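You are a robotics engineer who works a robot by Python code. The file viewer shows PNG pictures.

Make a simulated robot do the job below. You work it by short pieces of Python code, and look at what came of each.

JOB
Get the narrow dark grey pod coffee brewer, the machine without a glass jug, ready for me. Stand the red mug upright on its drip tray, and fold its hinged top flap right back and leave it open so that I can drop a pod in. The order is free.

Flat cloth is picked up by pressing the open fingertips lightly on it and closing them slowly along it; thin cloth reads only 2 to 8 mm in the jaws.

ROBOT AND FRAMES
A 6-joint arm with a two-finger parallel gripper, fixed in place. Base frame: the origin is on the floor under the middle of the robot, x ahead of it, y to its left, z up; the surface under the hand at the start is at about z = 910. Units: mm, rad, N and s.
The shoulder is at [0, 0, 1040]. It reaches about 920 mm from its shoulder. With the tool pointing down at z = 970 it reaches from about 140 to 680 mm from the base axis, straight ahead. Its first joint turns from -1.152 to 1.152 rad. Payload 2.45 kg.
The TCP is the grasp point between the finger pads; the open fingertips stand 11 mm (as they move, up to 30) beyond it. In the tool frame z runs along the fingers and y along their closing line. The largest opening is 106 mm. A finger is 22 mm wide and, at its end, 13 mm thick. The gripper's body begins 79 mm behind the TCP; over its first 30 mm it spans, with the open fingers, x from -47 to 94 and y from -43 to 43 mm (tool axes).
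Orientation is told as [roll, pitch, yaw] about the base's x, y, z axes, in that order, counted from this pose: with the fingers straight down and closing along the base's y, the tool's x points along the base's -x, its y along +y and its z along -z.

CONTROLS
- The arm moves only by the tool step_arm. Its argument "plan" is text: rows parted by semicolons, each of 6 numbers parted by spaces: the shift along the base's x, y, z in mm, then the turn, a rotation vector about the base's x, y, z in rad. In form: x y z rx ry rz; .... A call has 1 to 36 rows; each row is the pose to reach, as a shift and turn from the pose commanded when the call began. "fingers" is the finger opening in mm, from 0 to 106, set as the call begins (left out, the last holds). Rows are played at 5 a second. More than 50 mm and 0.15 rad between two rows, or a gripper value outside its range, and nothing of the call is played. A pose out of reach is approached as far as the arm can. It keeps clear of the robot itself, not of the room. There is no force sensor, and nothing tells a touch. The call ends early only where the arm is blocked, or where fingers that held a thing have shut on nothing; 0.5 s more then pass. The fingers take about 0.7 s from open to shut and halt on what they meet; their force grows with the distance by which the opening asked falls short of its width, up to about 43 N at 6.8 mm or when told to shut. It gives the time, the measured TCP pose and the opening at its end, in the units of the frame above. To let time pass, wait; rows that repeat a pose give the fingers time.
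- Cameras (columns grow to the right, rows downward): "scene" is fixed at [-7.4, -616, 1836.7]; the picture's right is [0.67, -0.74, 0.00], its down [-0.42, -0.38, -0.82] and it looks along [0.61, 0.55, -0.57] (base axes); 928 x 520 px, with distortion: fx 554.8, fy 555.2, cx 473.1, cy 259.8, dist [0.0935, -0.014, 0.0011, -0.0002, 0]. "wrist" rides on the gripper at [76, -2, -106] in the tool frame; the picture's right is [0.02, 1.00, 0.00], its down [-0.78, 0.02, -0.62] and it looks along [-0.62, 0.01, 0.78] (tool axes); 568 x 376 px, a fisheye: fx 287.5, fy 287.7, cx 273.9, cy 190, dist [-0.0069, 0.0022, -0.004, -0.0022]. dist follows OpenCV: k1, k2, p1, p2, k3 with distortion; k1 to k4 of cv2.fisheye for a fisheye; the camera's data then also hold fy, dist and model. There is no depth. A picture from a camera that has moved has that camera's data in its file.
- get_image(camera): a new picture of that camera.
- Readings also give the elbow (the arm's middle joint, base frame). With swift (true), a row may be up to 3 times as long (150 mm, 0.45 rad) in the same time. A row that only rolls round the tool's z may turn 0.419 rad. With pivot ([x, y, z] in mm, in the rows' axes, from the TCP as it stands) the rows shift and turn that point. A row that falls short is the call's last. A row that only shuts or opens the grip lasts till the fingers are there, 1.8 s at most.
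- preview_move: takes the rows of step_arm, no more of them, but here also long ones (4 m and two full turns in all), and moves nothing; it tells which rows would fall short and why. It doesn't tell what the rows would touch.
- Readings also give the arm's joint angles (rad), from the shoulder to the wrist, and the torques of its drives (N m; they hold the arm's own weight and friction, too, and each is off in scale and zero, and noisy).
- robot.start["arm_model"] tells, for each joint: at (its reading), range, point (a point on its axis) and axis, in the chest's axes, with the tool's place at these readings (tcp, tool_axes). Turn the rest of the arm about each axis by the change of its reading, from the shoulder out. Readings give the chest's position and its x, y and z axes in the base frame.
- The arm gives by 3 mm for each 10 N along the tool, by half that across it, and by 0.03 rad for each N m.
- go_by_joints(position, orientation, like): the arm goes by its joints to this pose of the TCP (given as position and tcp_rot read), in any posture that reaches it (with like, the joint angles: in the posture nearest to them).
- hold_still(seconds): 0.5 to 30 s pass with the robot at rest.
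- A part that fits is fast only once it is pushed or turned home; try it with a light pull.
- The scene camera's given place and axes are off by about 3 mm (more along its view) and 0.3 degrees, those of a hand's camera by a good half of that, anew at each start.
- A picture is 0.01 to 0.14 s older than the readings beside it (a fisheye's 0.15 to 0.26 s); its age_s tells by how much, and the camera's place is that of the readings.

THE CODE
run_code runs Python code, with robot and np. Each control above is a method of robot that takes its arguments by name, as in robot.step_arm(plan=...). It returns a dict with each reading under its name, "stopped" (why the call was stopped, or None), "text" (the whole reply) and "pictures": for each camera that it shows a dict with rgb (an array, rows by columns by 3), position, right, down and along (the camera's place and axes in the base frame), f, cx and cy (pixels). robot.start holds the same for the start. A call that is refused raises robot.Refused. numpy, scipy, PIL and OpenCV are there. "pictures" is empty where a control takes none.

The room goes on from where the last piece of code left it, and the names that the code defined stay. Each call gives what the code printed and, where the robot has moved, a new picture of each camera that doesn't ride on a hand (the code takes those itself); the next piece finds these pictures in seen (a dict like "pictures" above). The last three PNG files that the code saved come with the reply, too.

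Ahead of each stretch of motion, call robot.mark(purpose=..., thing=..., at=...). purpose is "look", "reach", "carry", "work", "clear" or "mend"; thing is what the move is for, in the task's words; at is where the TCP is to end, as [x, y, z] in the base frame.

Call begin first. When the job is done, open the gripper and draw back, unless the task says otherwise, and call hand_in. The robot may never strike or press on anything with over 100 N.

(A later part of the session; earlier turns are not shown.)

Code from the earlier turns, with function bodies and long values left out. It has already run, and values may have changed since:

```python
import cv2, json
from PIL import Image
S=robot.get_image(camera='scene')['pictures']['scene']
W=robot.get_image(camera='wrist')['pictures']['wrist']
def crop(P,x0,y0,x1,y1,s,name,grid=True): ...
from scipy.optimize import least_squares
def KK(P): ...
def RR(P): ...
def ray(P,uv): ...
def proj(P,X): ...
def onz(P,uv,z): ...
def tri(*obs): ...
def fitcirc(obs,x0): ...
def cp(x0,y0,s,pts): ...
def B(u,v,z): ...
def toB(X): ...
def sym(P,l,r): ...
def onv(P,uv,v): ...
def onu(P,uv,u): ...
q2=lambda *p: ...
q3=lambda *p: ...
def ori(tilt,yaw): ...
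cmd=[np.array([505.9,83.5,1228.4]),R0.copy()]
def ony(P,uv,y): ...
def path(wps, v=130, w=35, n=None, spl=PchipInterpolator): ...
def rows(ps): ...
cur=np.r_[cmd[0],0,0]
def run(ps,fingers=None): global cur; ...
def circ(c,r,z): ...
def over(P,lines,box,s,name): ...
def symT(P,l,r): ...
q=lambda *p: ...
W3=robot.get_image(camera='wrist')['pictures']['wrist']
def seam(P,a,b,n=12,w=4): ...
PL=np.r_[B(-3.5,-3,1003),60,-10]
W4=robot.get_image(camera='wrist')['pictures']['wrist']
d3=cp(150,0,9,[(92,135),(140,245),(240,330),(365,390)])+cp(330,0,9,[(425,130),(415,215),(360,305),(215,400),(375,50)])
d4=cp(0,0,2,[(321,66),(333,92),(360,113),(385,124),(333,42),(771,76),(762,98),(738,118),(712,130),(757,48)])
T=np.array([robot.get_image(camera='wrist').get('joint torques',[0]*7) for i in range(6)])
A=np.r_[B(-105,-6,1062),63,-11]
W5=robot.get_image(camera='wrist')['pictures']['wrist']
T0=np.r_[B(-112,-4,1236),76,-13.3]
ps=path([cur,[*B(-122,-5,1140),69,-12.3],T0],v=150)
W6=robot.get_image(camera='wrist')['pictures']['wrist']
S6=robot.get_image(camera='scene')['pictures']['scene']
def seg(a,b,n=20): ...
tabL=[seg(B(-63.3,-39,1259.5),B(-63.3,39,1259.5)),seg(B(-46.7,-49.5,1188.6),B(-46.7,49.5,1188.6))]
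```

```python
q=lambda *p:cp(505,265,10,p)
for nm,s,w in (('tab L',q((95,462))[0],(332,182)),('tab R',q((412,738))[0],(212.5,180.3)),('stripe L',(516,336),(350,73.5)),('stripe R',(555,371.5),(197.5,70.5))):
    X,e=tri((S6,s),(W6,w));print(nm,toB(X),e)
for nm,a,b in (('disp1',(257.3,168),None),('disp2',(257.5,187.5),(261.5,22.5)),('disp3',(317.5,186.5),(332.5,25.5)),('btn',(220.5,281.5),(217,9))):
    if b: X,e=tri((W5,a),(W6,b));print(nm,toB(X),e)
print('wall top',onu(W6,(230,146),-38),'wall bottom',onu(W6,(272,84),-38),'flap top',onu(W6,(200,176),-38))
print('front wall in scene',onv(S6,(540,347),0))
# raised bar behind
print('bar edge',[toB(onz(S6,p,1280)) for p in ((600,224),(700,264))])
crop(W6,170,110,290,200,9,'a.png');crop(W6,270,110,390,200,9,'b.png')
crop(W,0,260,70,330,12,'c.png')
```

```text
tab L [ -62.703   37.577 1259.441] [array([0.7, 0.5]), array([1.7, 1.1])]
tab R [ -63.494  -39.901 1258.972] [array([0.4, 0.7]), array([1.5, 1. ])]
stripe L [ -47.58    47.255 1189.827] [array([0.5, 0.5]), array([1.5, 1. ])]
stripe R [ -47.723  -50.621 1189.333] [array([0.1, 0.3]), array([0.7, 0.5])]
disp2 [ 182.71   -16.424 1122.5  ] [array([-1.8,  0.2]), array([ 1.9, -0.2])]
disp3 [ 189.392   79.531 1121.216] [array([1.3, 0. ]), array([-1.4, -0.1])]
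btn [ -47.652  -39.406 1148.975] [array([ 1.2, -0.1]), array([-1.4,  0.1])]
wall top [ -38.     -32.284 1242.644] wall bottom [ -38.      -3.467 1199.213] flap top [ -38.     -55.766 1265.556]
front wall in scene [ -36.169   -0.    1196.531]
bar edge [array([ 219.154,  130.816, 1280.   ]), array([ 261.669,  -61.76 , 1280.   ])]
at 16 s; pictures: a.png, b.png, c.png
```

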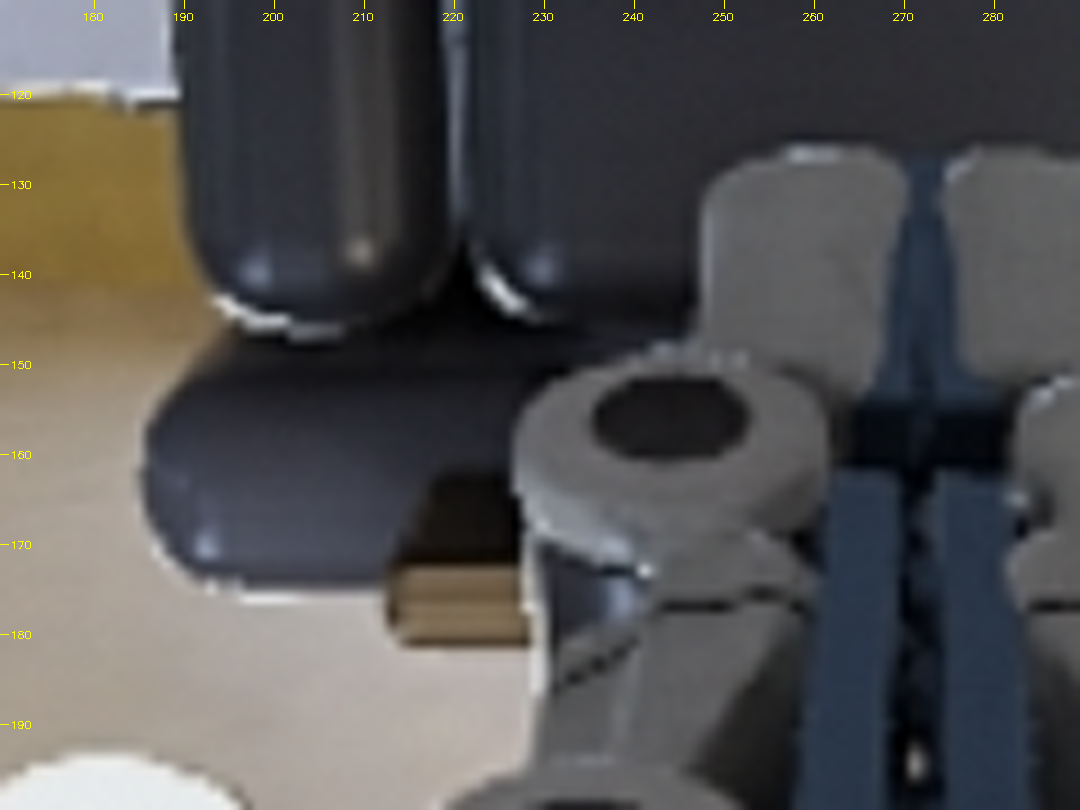

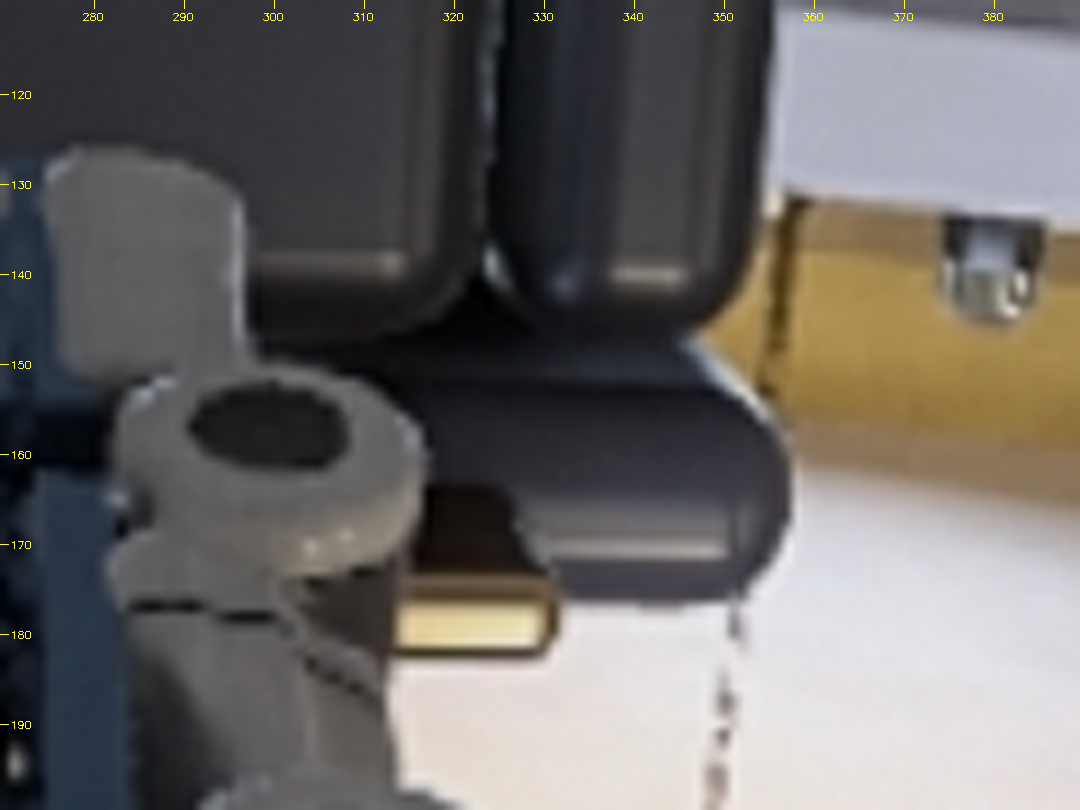

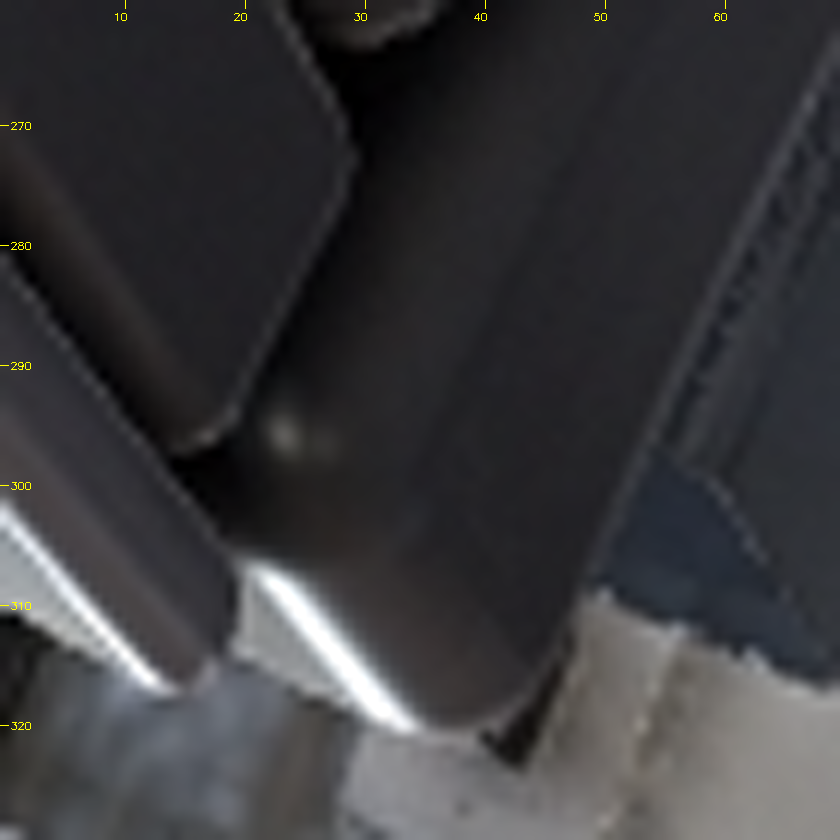

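```python
def fromE(u,z,tilt=76,v=-2):
    return np.r_[B(u,v,z)-ori(tilt,-13.3)@[-11,0,30],tilt,-13.3]
H=np.array([71,1252.])
def arc(phi,r=119): return H+r*np.array([-np.cos(np.radians(phi)),np.sin(np.radians(phi))])
T1=fromE(-48,1247)
robot.mark(purpose='reach',thing='top flap of the pod brewer',at=T1[:3].tolist())
ps=path([cur,fromE(-56,1241.5),T1],n=4)
r=run(ps)
wp=[cur]+[fromE(*arc(a)) for a in range(5,71,5)]
robot.mark(purpose='work',thing='top flap of the pod brewer',at=wp[-1][:3].tolist())
ps=path(wp,v=65)
print(len(ps),robot.preview_move(plan=rows(ps))['text'])
r=run(ps)
W7=robot.get_image(camera='wrist')['pictures']['wrist']
S7=robot.get_image(camera='scene')['pictures']['scene']
over(W7,[],(0,0,568,376),2,'a.png')
over(S7,[cmd[0]+np.array([[-11,0,30],[11,0,30]])@cmd[1].T],(490,200,680,400),6,'b.png')
```

```text
time: 17.1
position: [524.4, -240.7, 1243.6]
tcp_rot: [0.004, -1.326, -0.232]
grip_width: 0.1
joint angles: [0.553, -0.059, 0.0, 1.758, 0.908, 0.405, -0.946]
joint torques: [-0.67, -9.12, 2.41, -8.56, 0.55, -1.08, -0.25]
elbow: [-17.2, 9.3, 1351.4]
joints allow a turn about the tool's z of: [3.84, -2.094]
chest position: [-0.4, 0.8, 1038.9]
chest axes: [[1.0, 0.0, 0.0], [0.0, 1.0, 0.0], [0.0, 0.0, 1.0]]
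stopped None cmd [ 523.609 -240.495 1243.584   76.     -13.3  ]
17 every row is in reach
time: 20.9
position: [599.6, -257.9, 1361.3]
tcp_rot: [0.007, -1.328, -0.236]
grip_width: 0.1
joint angles: [0.494, 0.19, 0.0, 1.33, 0.81, 0.358, -0.841]
joint torques: [-1.45, -11.32, 2.29, -8.78, 0.26, -1.31, -0.22]
elbow: [50.4, -28.6, 1345.4]
joints allow a turn about the tool's z of: [3.84, -2.094]
chest position: [-0.4, 0.8, 1038.9]
chest axes: [[1.0, 0.0, 0.0], [0.0, 1.0, 0.0], [0.0, 0.0, 1.0]]
stopped None cmd [ 599.809 -258.508 1360.408   76.     -13.3  ]
at 21 s; pictures: scene, a.png, b.png
```

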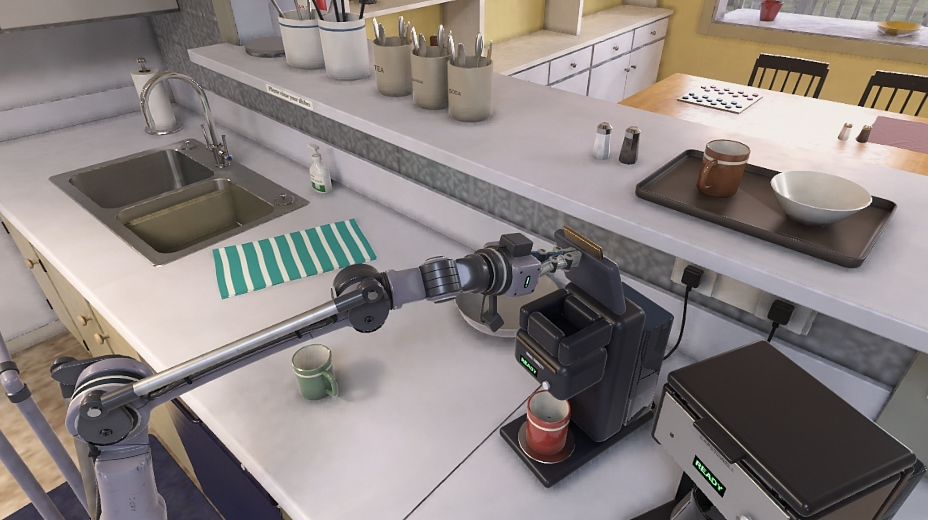

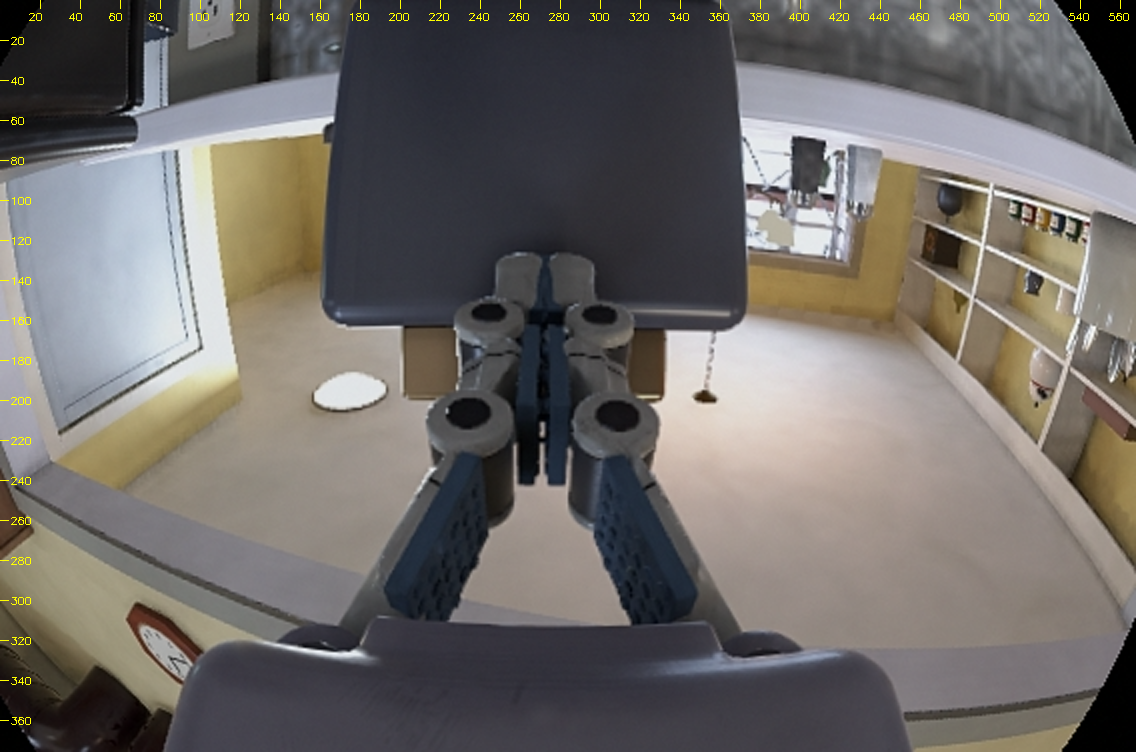

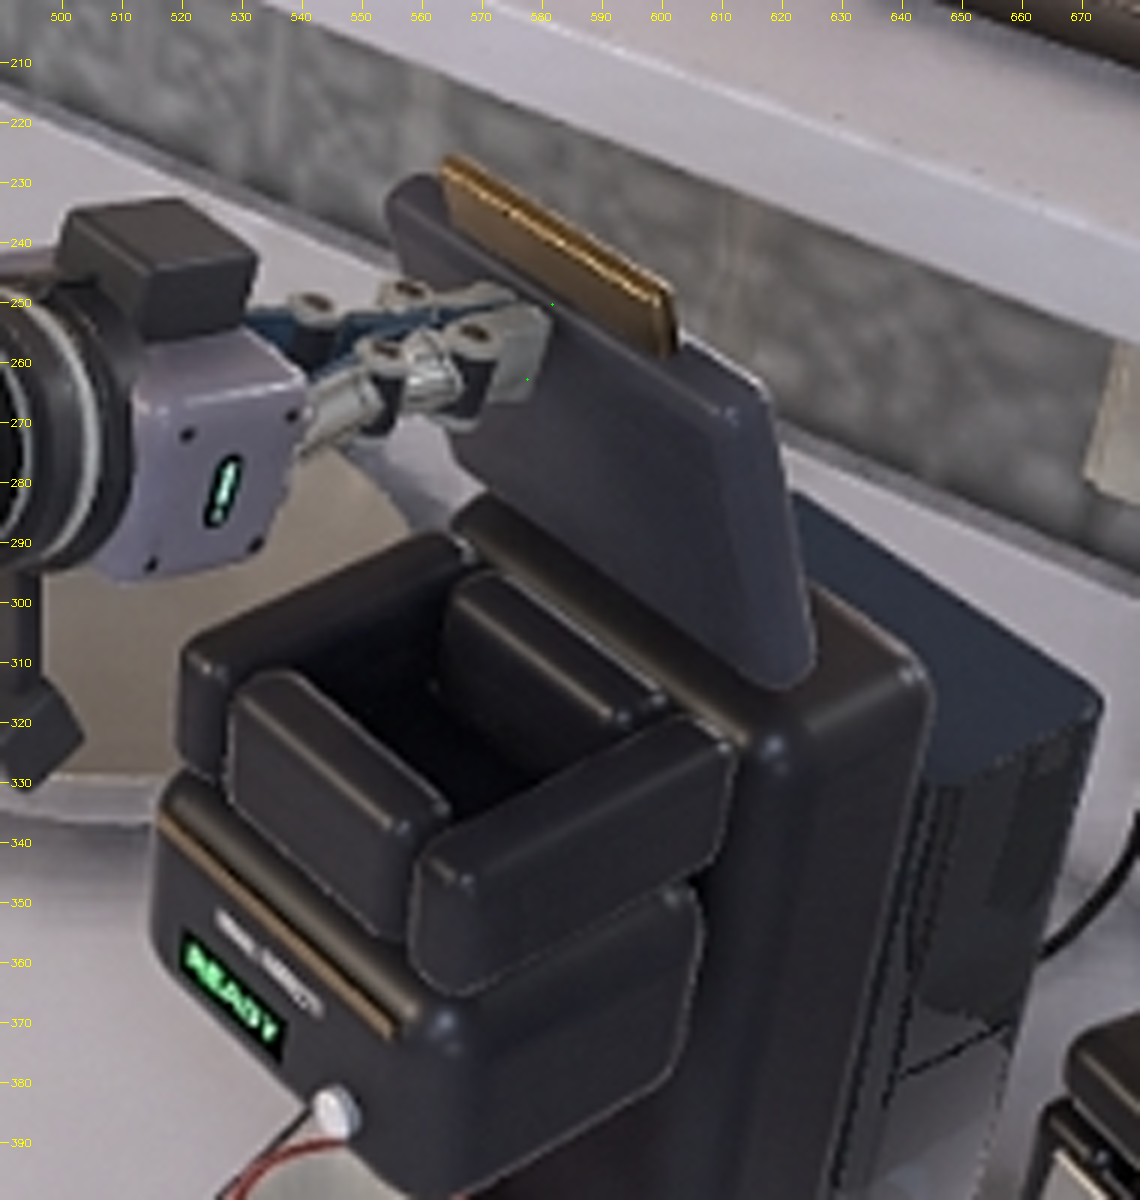

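```python
q=lambda *p:cp(490,200,6,p)
print('tab tip underside',sym(S7,*q((440,168),(660,303))))
print('tab tip top',sym(S7,*q((455,153),(675,290))))
print('tab root',onv(S7,q((665,358))[0],-39))
for s,w in ((q((440,168))[0],(332,199)),(q((660,303))[0],(202,199))):
    X,e=tri((S7,s),(W7,w));print(toB(X),e)
print('side edge top face',onv(S7,q((772,400))[0],-58),onv(S7,q((815,650))[0],-58))
print('rear end',onv(S7,q((785,689))[0],-58))
print('tip',toB(cmd[0]+np.array([[-11,0,30],[11,0,30]])@cmd[1].T))
```

```text
tab tip underside (array([  27.108,   38.949, 1385.22 ]), array([ 0.1, -0.2, -0.1,  0.2]))
tab tip top (array([  31.842,   39.087, 1387.652]), array([-0.,  0.,  0., -0.]))
tab root [  32.253  -39.    1367.253]
[  25.394   35.26  1386.101] [array([1. , 0.7]), array([2.5, 1.8])]
[  25.195  -41.452 1386.739] [array([0.3, 0.5]), array([1.1, 0.9])]
side edge top face [  51.292  -58.    1357.953] [  87.802  -58.    1261.077]
rear end [  78.294  -58.    1252.011]
tip [[  30.3     -2.    1363.823]
 [  24.977   -2.    1342.477]]
at 21 s; pictures: none, as the robot has not moved
```

```python
H=np.array([74,1257.])
wp=[cur]+[fromE(*arc(a,r)) for a,r in ((75,113),(82,111),(89,110),(95.5,110))]
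robot.mark(purpose='work',thing='top flap of the pod brewer',at=wp[-1][:3].tolist())
ps=path(wp,v=45)
print(len(ps),robot.preview_move(plan=rows(ps))['text'])
r=run(ps)
W8=robot.get_image(camera='wrist')['pictures']['wrist']
S8=robot.get_image(camera='scene')['pictures']['scene']
over(W8,[],(0,0,568,376),2,'a.png')
def tabm(): return [np.array([B(arc(a,137)[0],v,arc(a,137)[1]) for a in (90,100,110,120) for v in (-39,39)])]
over(S8,tabm(),(520,190,690,380),6,'b.png')
```

```text
9 every row is in reach
time: 23.1
position: [652.8, -271.4, 1364.1]
tcp_rot: [0.007, -1.328, -0.233]
grip_width: 0.1
joint angles: [0.468, 0.386, 0.0, 1.257, 0.759, 0.34, -0.787]
joint torques: [-1.04, -14.09, 2.32, -8.92, 0.26, -1.38, -0.26]
elbow: [104.7, -51.8, 1329.3]
joints allow a turn about the tool's z of: [3.665, -2.269]
chest position: [-0.4, 0.8, 1038.9]
chest axes: [[1.0, 0.0, 0.0], [0.0, 1.0, 0.0], [0.0, 0.0, 1.0]]
stopped None cmd [ 652.597 -270.987 1363.078   76.     -13.3  ]
at 23 s; pictures: scene, a.png, b.png
```

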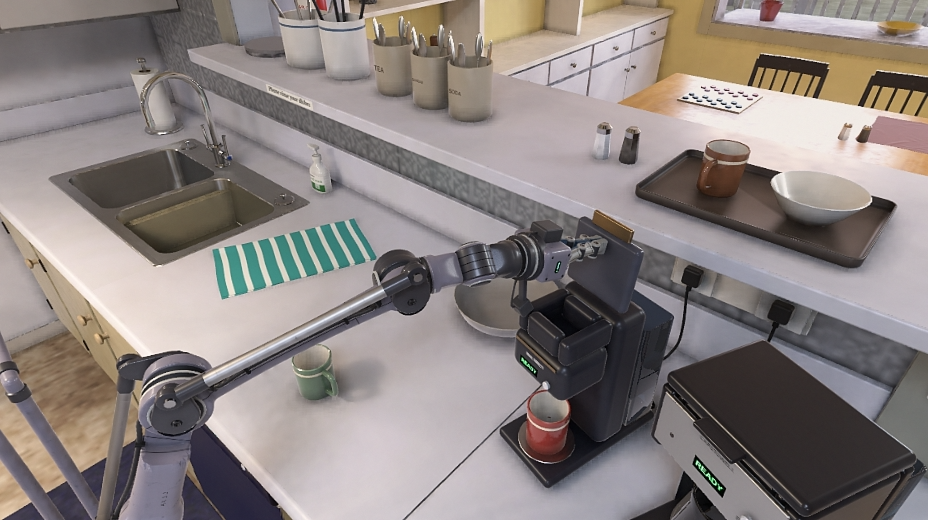

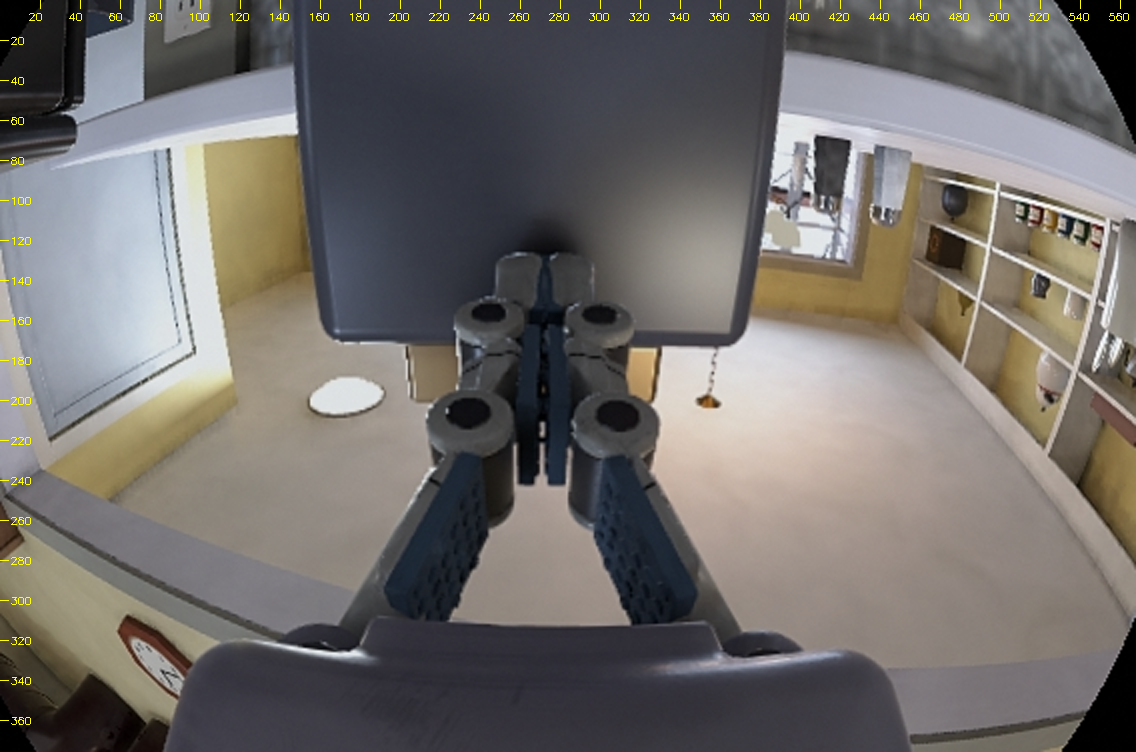

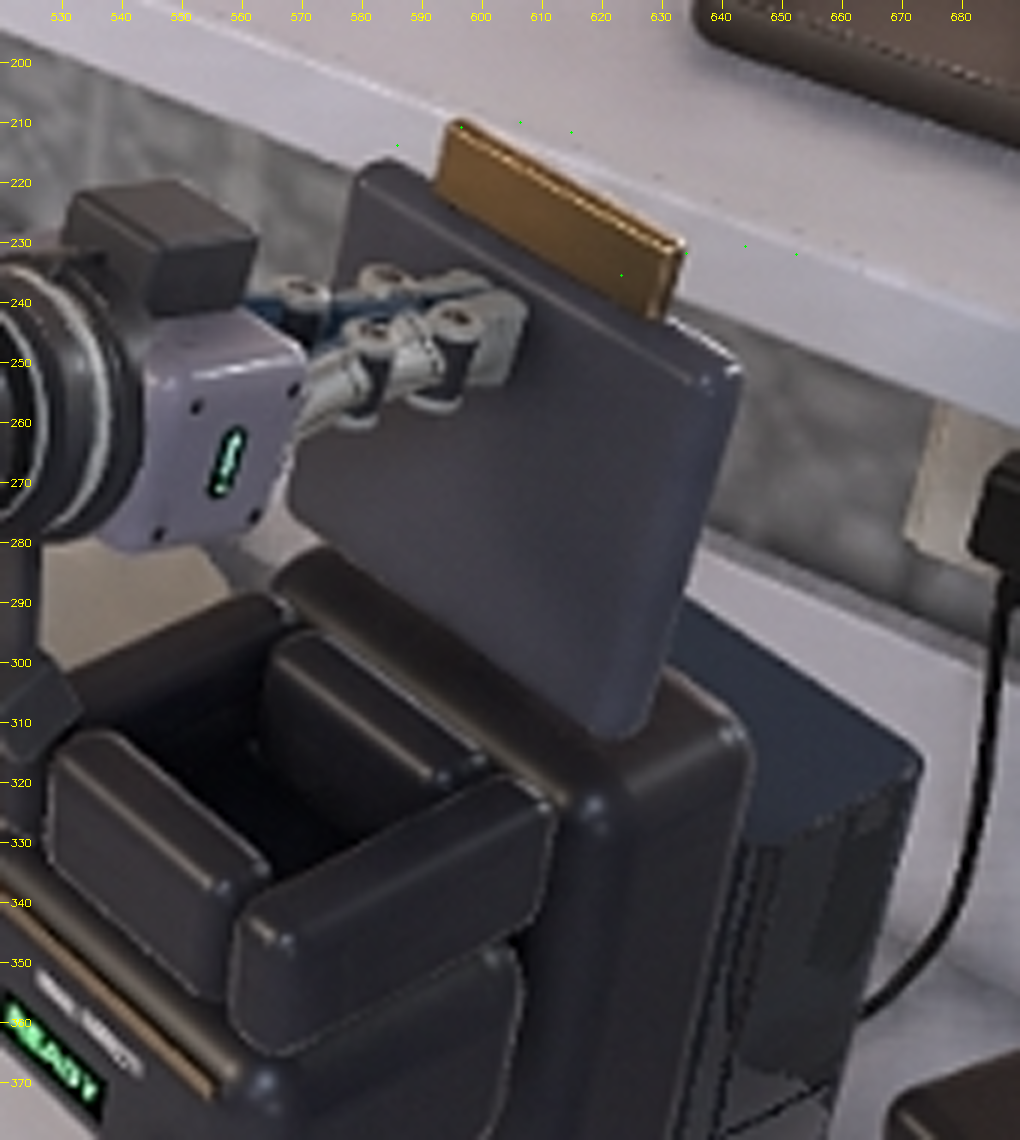

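```python
def tabc(P):
    im=P['rgb'][200:256,585:668].astype(float)
    w=np.clip((im[...,0]-im[...,2]-22)/25,0,1)
    yy,xx=np.mgrid[200:256,585:668]
    w[yy<196+(xx-620)*0.45+6]=0
    return np.array([(w*xx).sum(),(w*yy).sum()])/w.sum()
def tabnow(): return np.mean([tabc(robot.get_image(camera='scene')['pictures']['scene']) for i in range(3)],0)
c0=tabnow();print(c0,tabc(S8))
robot.mark(purpose='work',thing='top flap of the pod brewer',at=fromE(*arc(105.5,110))[:3].tolist())
import io,contextlib
a=95.5;t2=-14.09
for k in range(8):
    a+=2
    with contextlib.redirect_stdout(io.StringIO()): r=run(np.array([fromE(*arc(a,110))]))
    c=tabnow();t2-=0.19
    print(a,'tab moved',c-c0,'lag',toB(r['position'])-toB(cmd[0]),r['joint torques'],r['joint angles'],round(t2,2),r['stopped'])
    if (c-c0)[0]<1.3 or r['joint torques'][1]-t2>1.4 or r['stopped']: break
    c0=c
S9=robot.get_image(camera='scene')['pictures']['scene']
W9=robot.get_image(camera='wrist')['pictures']['wrist']
over(W9,[],(0,0,568,376),2,'a.png')
over(S9,tabm(),(520,190,690,380),6,'b.png')
```

```text
[610.601 224.085] [610.564 224.051]
97.5 tab moved [ 1.75  -0.529] lag [ 0.358  1.487 -0.143] [-0.97, -13.58, 2.2, -8.87, 0.34, -1.42, -0.15] [0.464, 0.4, 0.0, 1.251, 0.752, 0.339, -0.78] -14.28 None
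99.5 tab moved [ 1.743 -0.175] lag [-0.306 -0.033  0.924] [-1.0, -14.0, 1.85, -8.56, 0.36, -1.5, -0.24] [0.463, 0.412, 0.0, 1.25, 0.75, 0.337, -0.778] -14.47 None
101.5 tab moved [ 0.278 -0.106] lag [-4.186  1.278  1.124] [-2.83, -11.55, 2.18, -8.12, 0.24, -1.36, -0.18] [0.461, 0.414, 0.0, 1.25, 0.747, 0.333, -0.775] -14.66 None
at 25 s; pictures: scene, a.png, b.png
```

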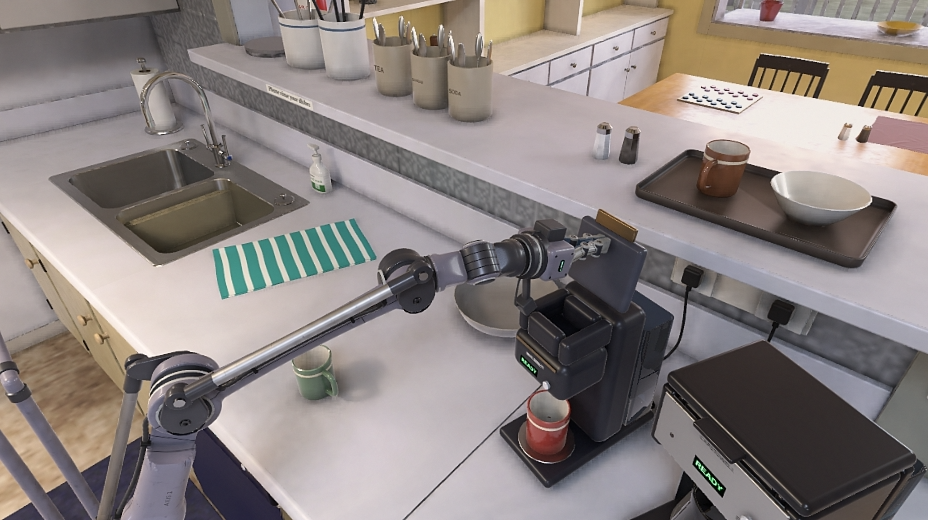

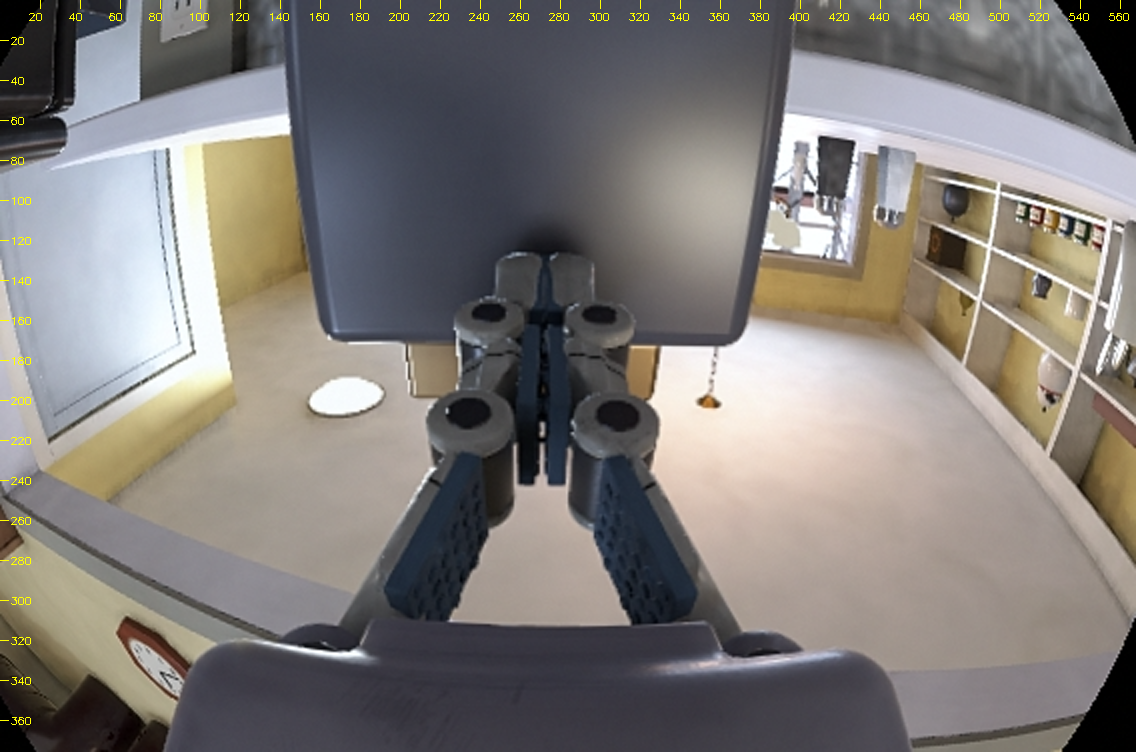

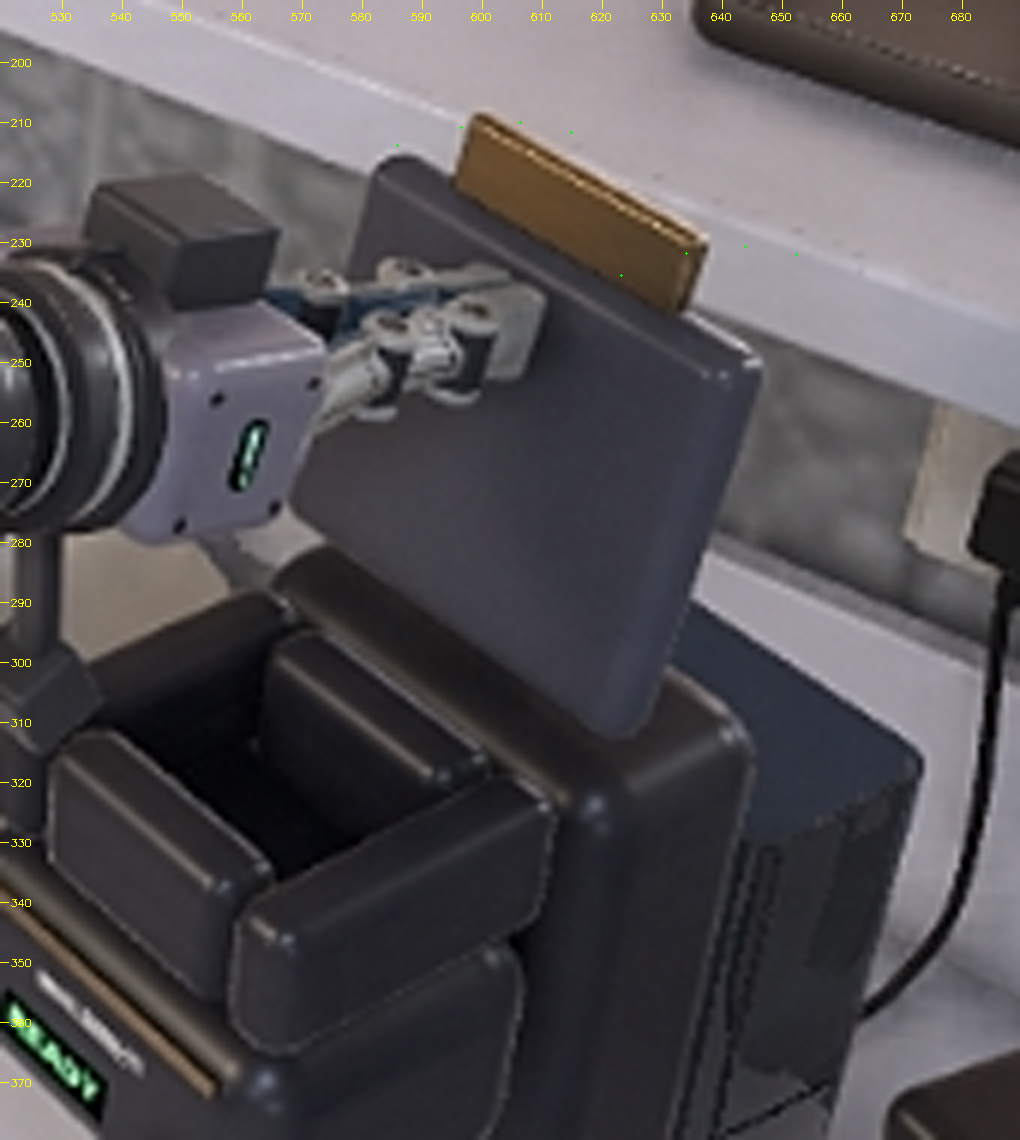

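```python
cstop=c.copy()
E=np.r_[B(-150,25,1365),66,-13.3]
robot.mark(purpose='clear',thing='top flap of the pod brewer',at=E[:3].tolist())
ps=path([cur,[*B(0,-2,1368),75,-13.3],E],v=140)
print(len(ps),robot.preview_move(plan=rows(ps))['text'])
r=run(ps[:3]); print('tab',tabnow()-cstop)
r=run(ps[3:],106); print('tab',tabnow()-cstop)
S10=robot.get_image(camera='scene')['pictures']['scene']
W10=robot.get_image(camera='wrist')['pictures']['wrist']
over(W10,[],(0,0,568,376),2,'a.png')
over(S10,[],(470,195,700,500),4,'b.png')
d=cv2.absdiff(cv2.GaussianBlur(S10['rgb'],(3,3),0),cv2.GaussianBlur(S['rgb'],(3,3),0))
Image.fromarray(np.clip(d.astype(int)*4,0,255).astype(np.uint8)).save('c.png')
```

```text
12 every row is in reach
time: 25.8
position: [620.5, -263.7, 1367.2]
tcp_rot: [-0.004, -1.316, -0.226]
grip_width: 0.1
joint angles: [0.483, 0.276, 0.0, 1.276, 0.77, 0.358, -0.803]
joint torques: [-1.11, -12.36, 2.3, -9.23, 0.21, -1.37, -0.2]
elbow: [78.3, -38.8, 1340.4]
joints allow a turn about the tool's z of: [3.84, -2.094]
chest position: [-0.4, 0.8, 1038.9]
chest axes: [[1.0, 0.0, 0.0], [0.0, 1.0, 0.0], [0.0, 0.0, 1.0]]
stopped None cmd [ 621.041 -264.317 1367.014   75.45   -13.3  ]
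tab [1.023 1.117]
time: 28.0
position: [461.3, -198.1, 1364.1]
tcp_rot: [-0.004, -1.152, -0.226]
grip_width: 105.9
joint angles: [0.524, -0.213, 0.0, 1.173, 0.574, 0.506, -0.639]
joint torques: [-0.23, -6.55, 2.56, -8.69, 0.29, -1.5, -0.27]
elbow: [-54.7, 31.5, 1346.7]
joints allow a turn about the tool's z of: [3.665, -2.269]
chest position: [-0.4, 0.8, 1038.9]
chest axes: [[1.0, 0.0, 0.0], [0.0, 1.0, 0.0], [0.0, 0.0, 1.0]]
stopped None cmd [ 461.474 -198.063 1365.      66.     -13.3  ]
tab [1.122 1.199]
at 28 s; pictures: scene, a.png, b.png, c.png
```

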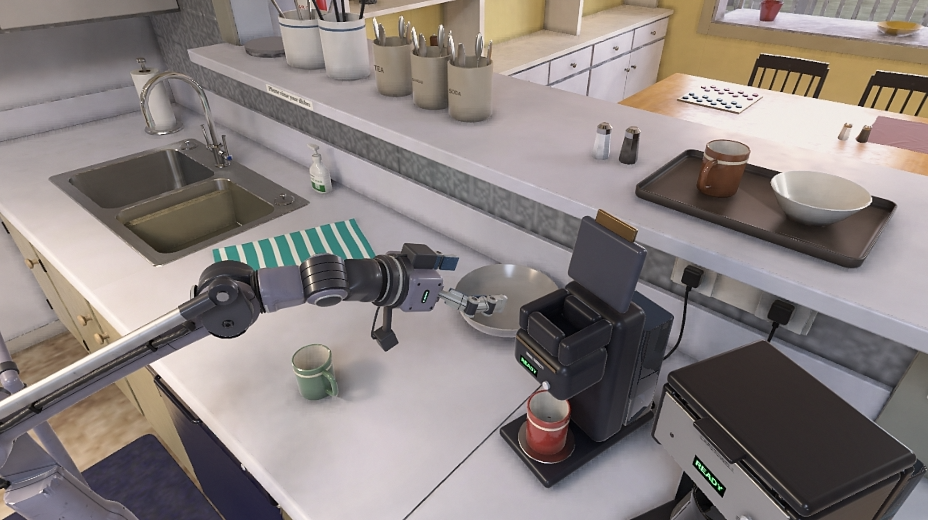

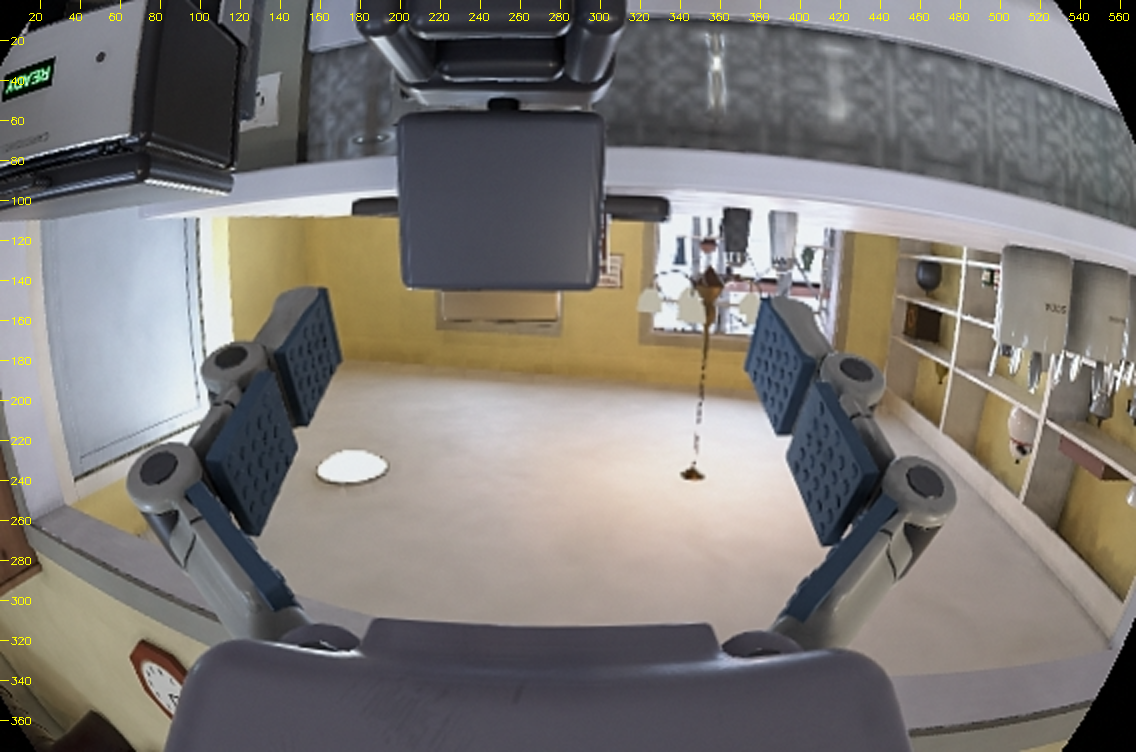

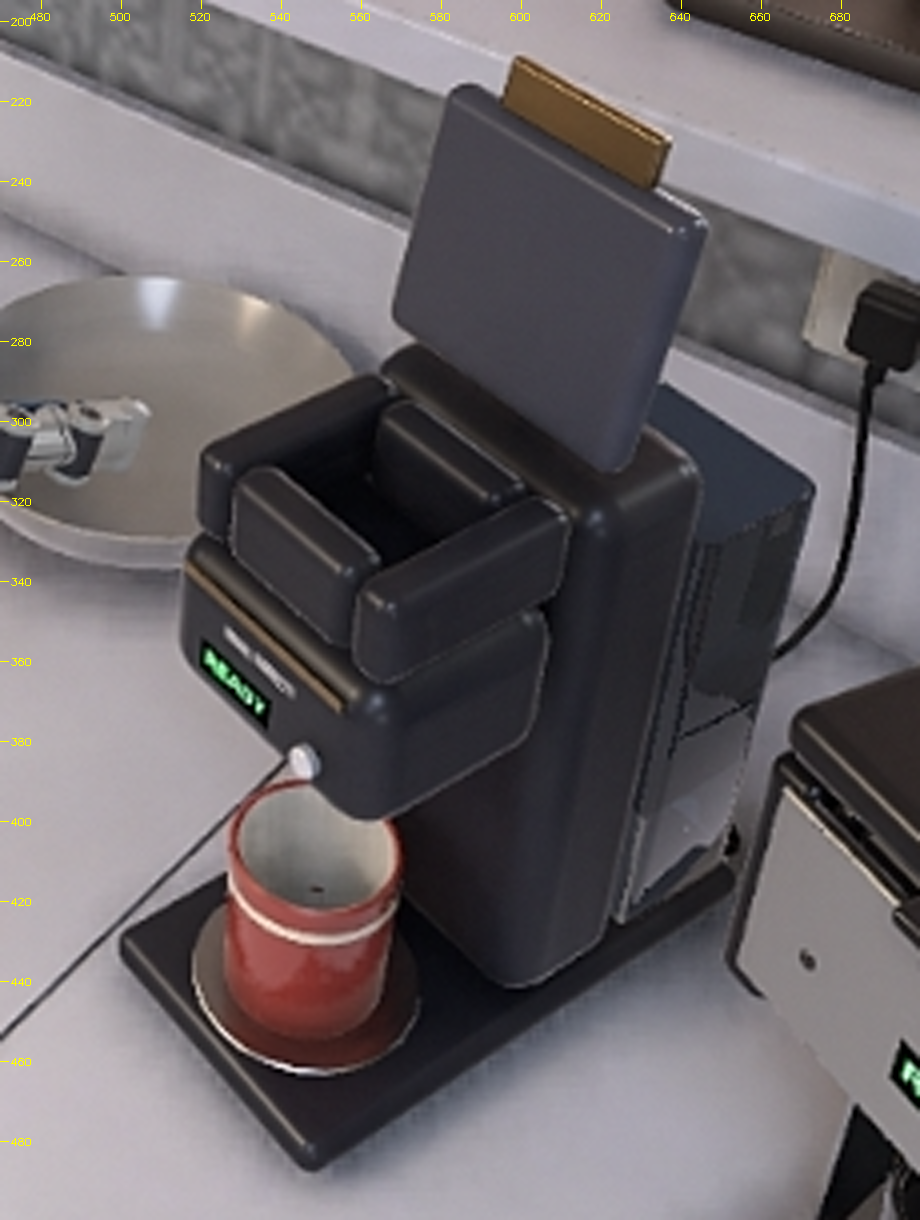

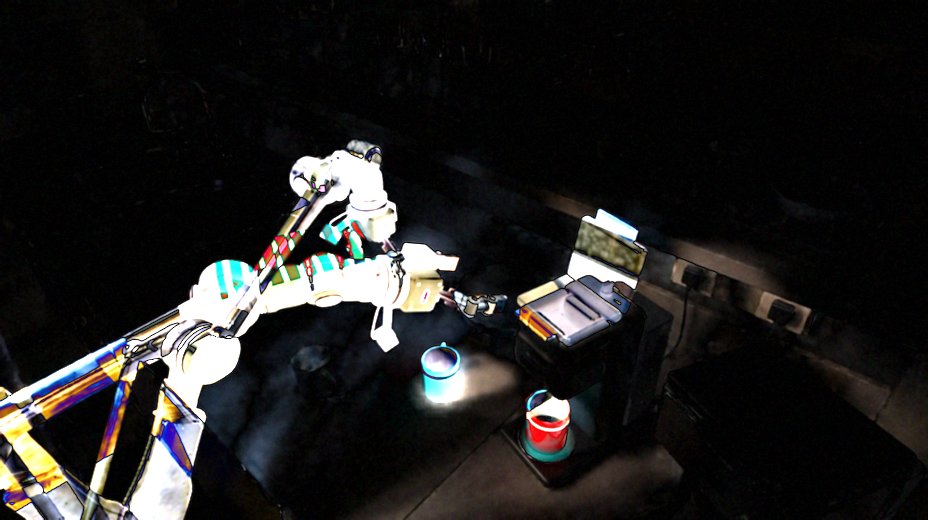

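Request:
hand_in()

```text
Handed in.
```

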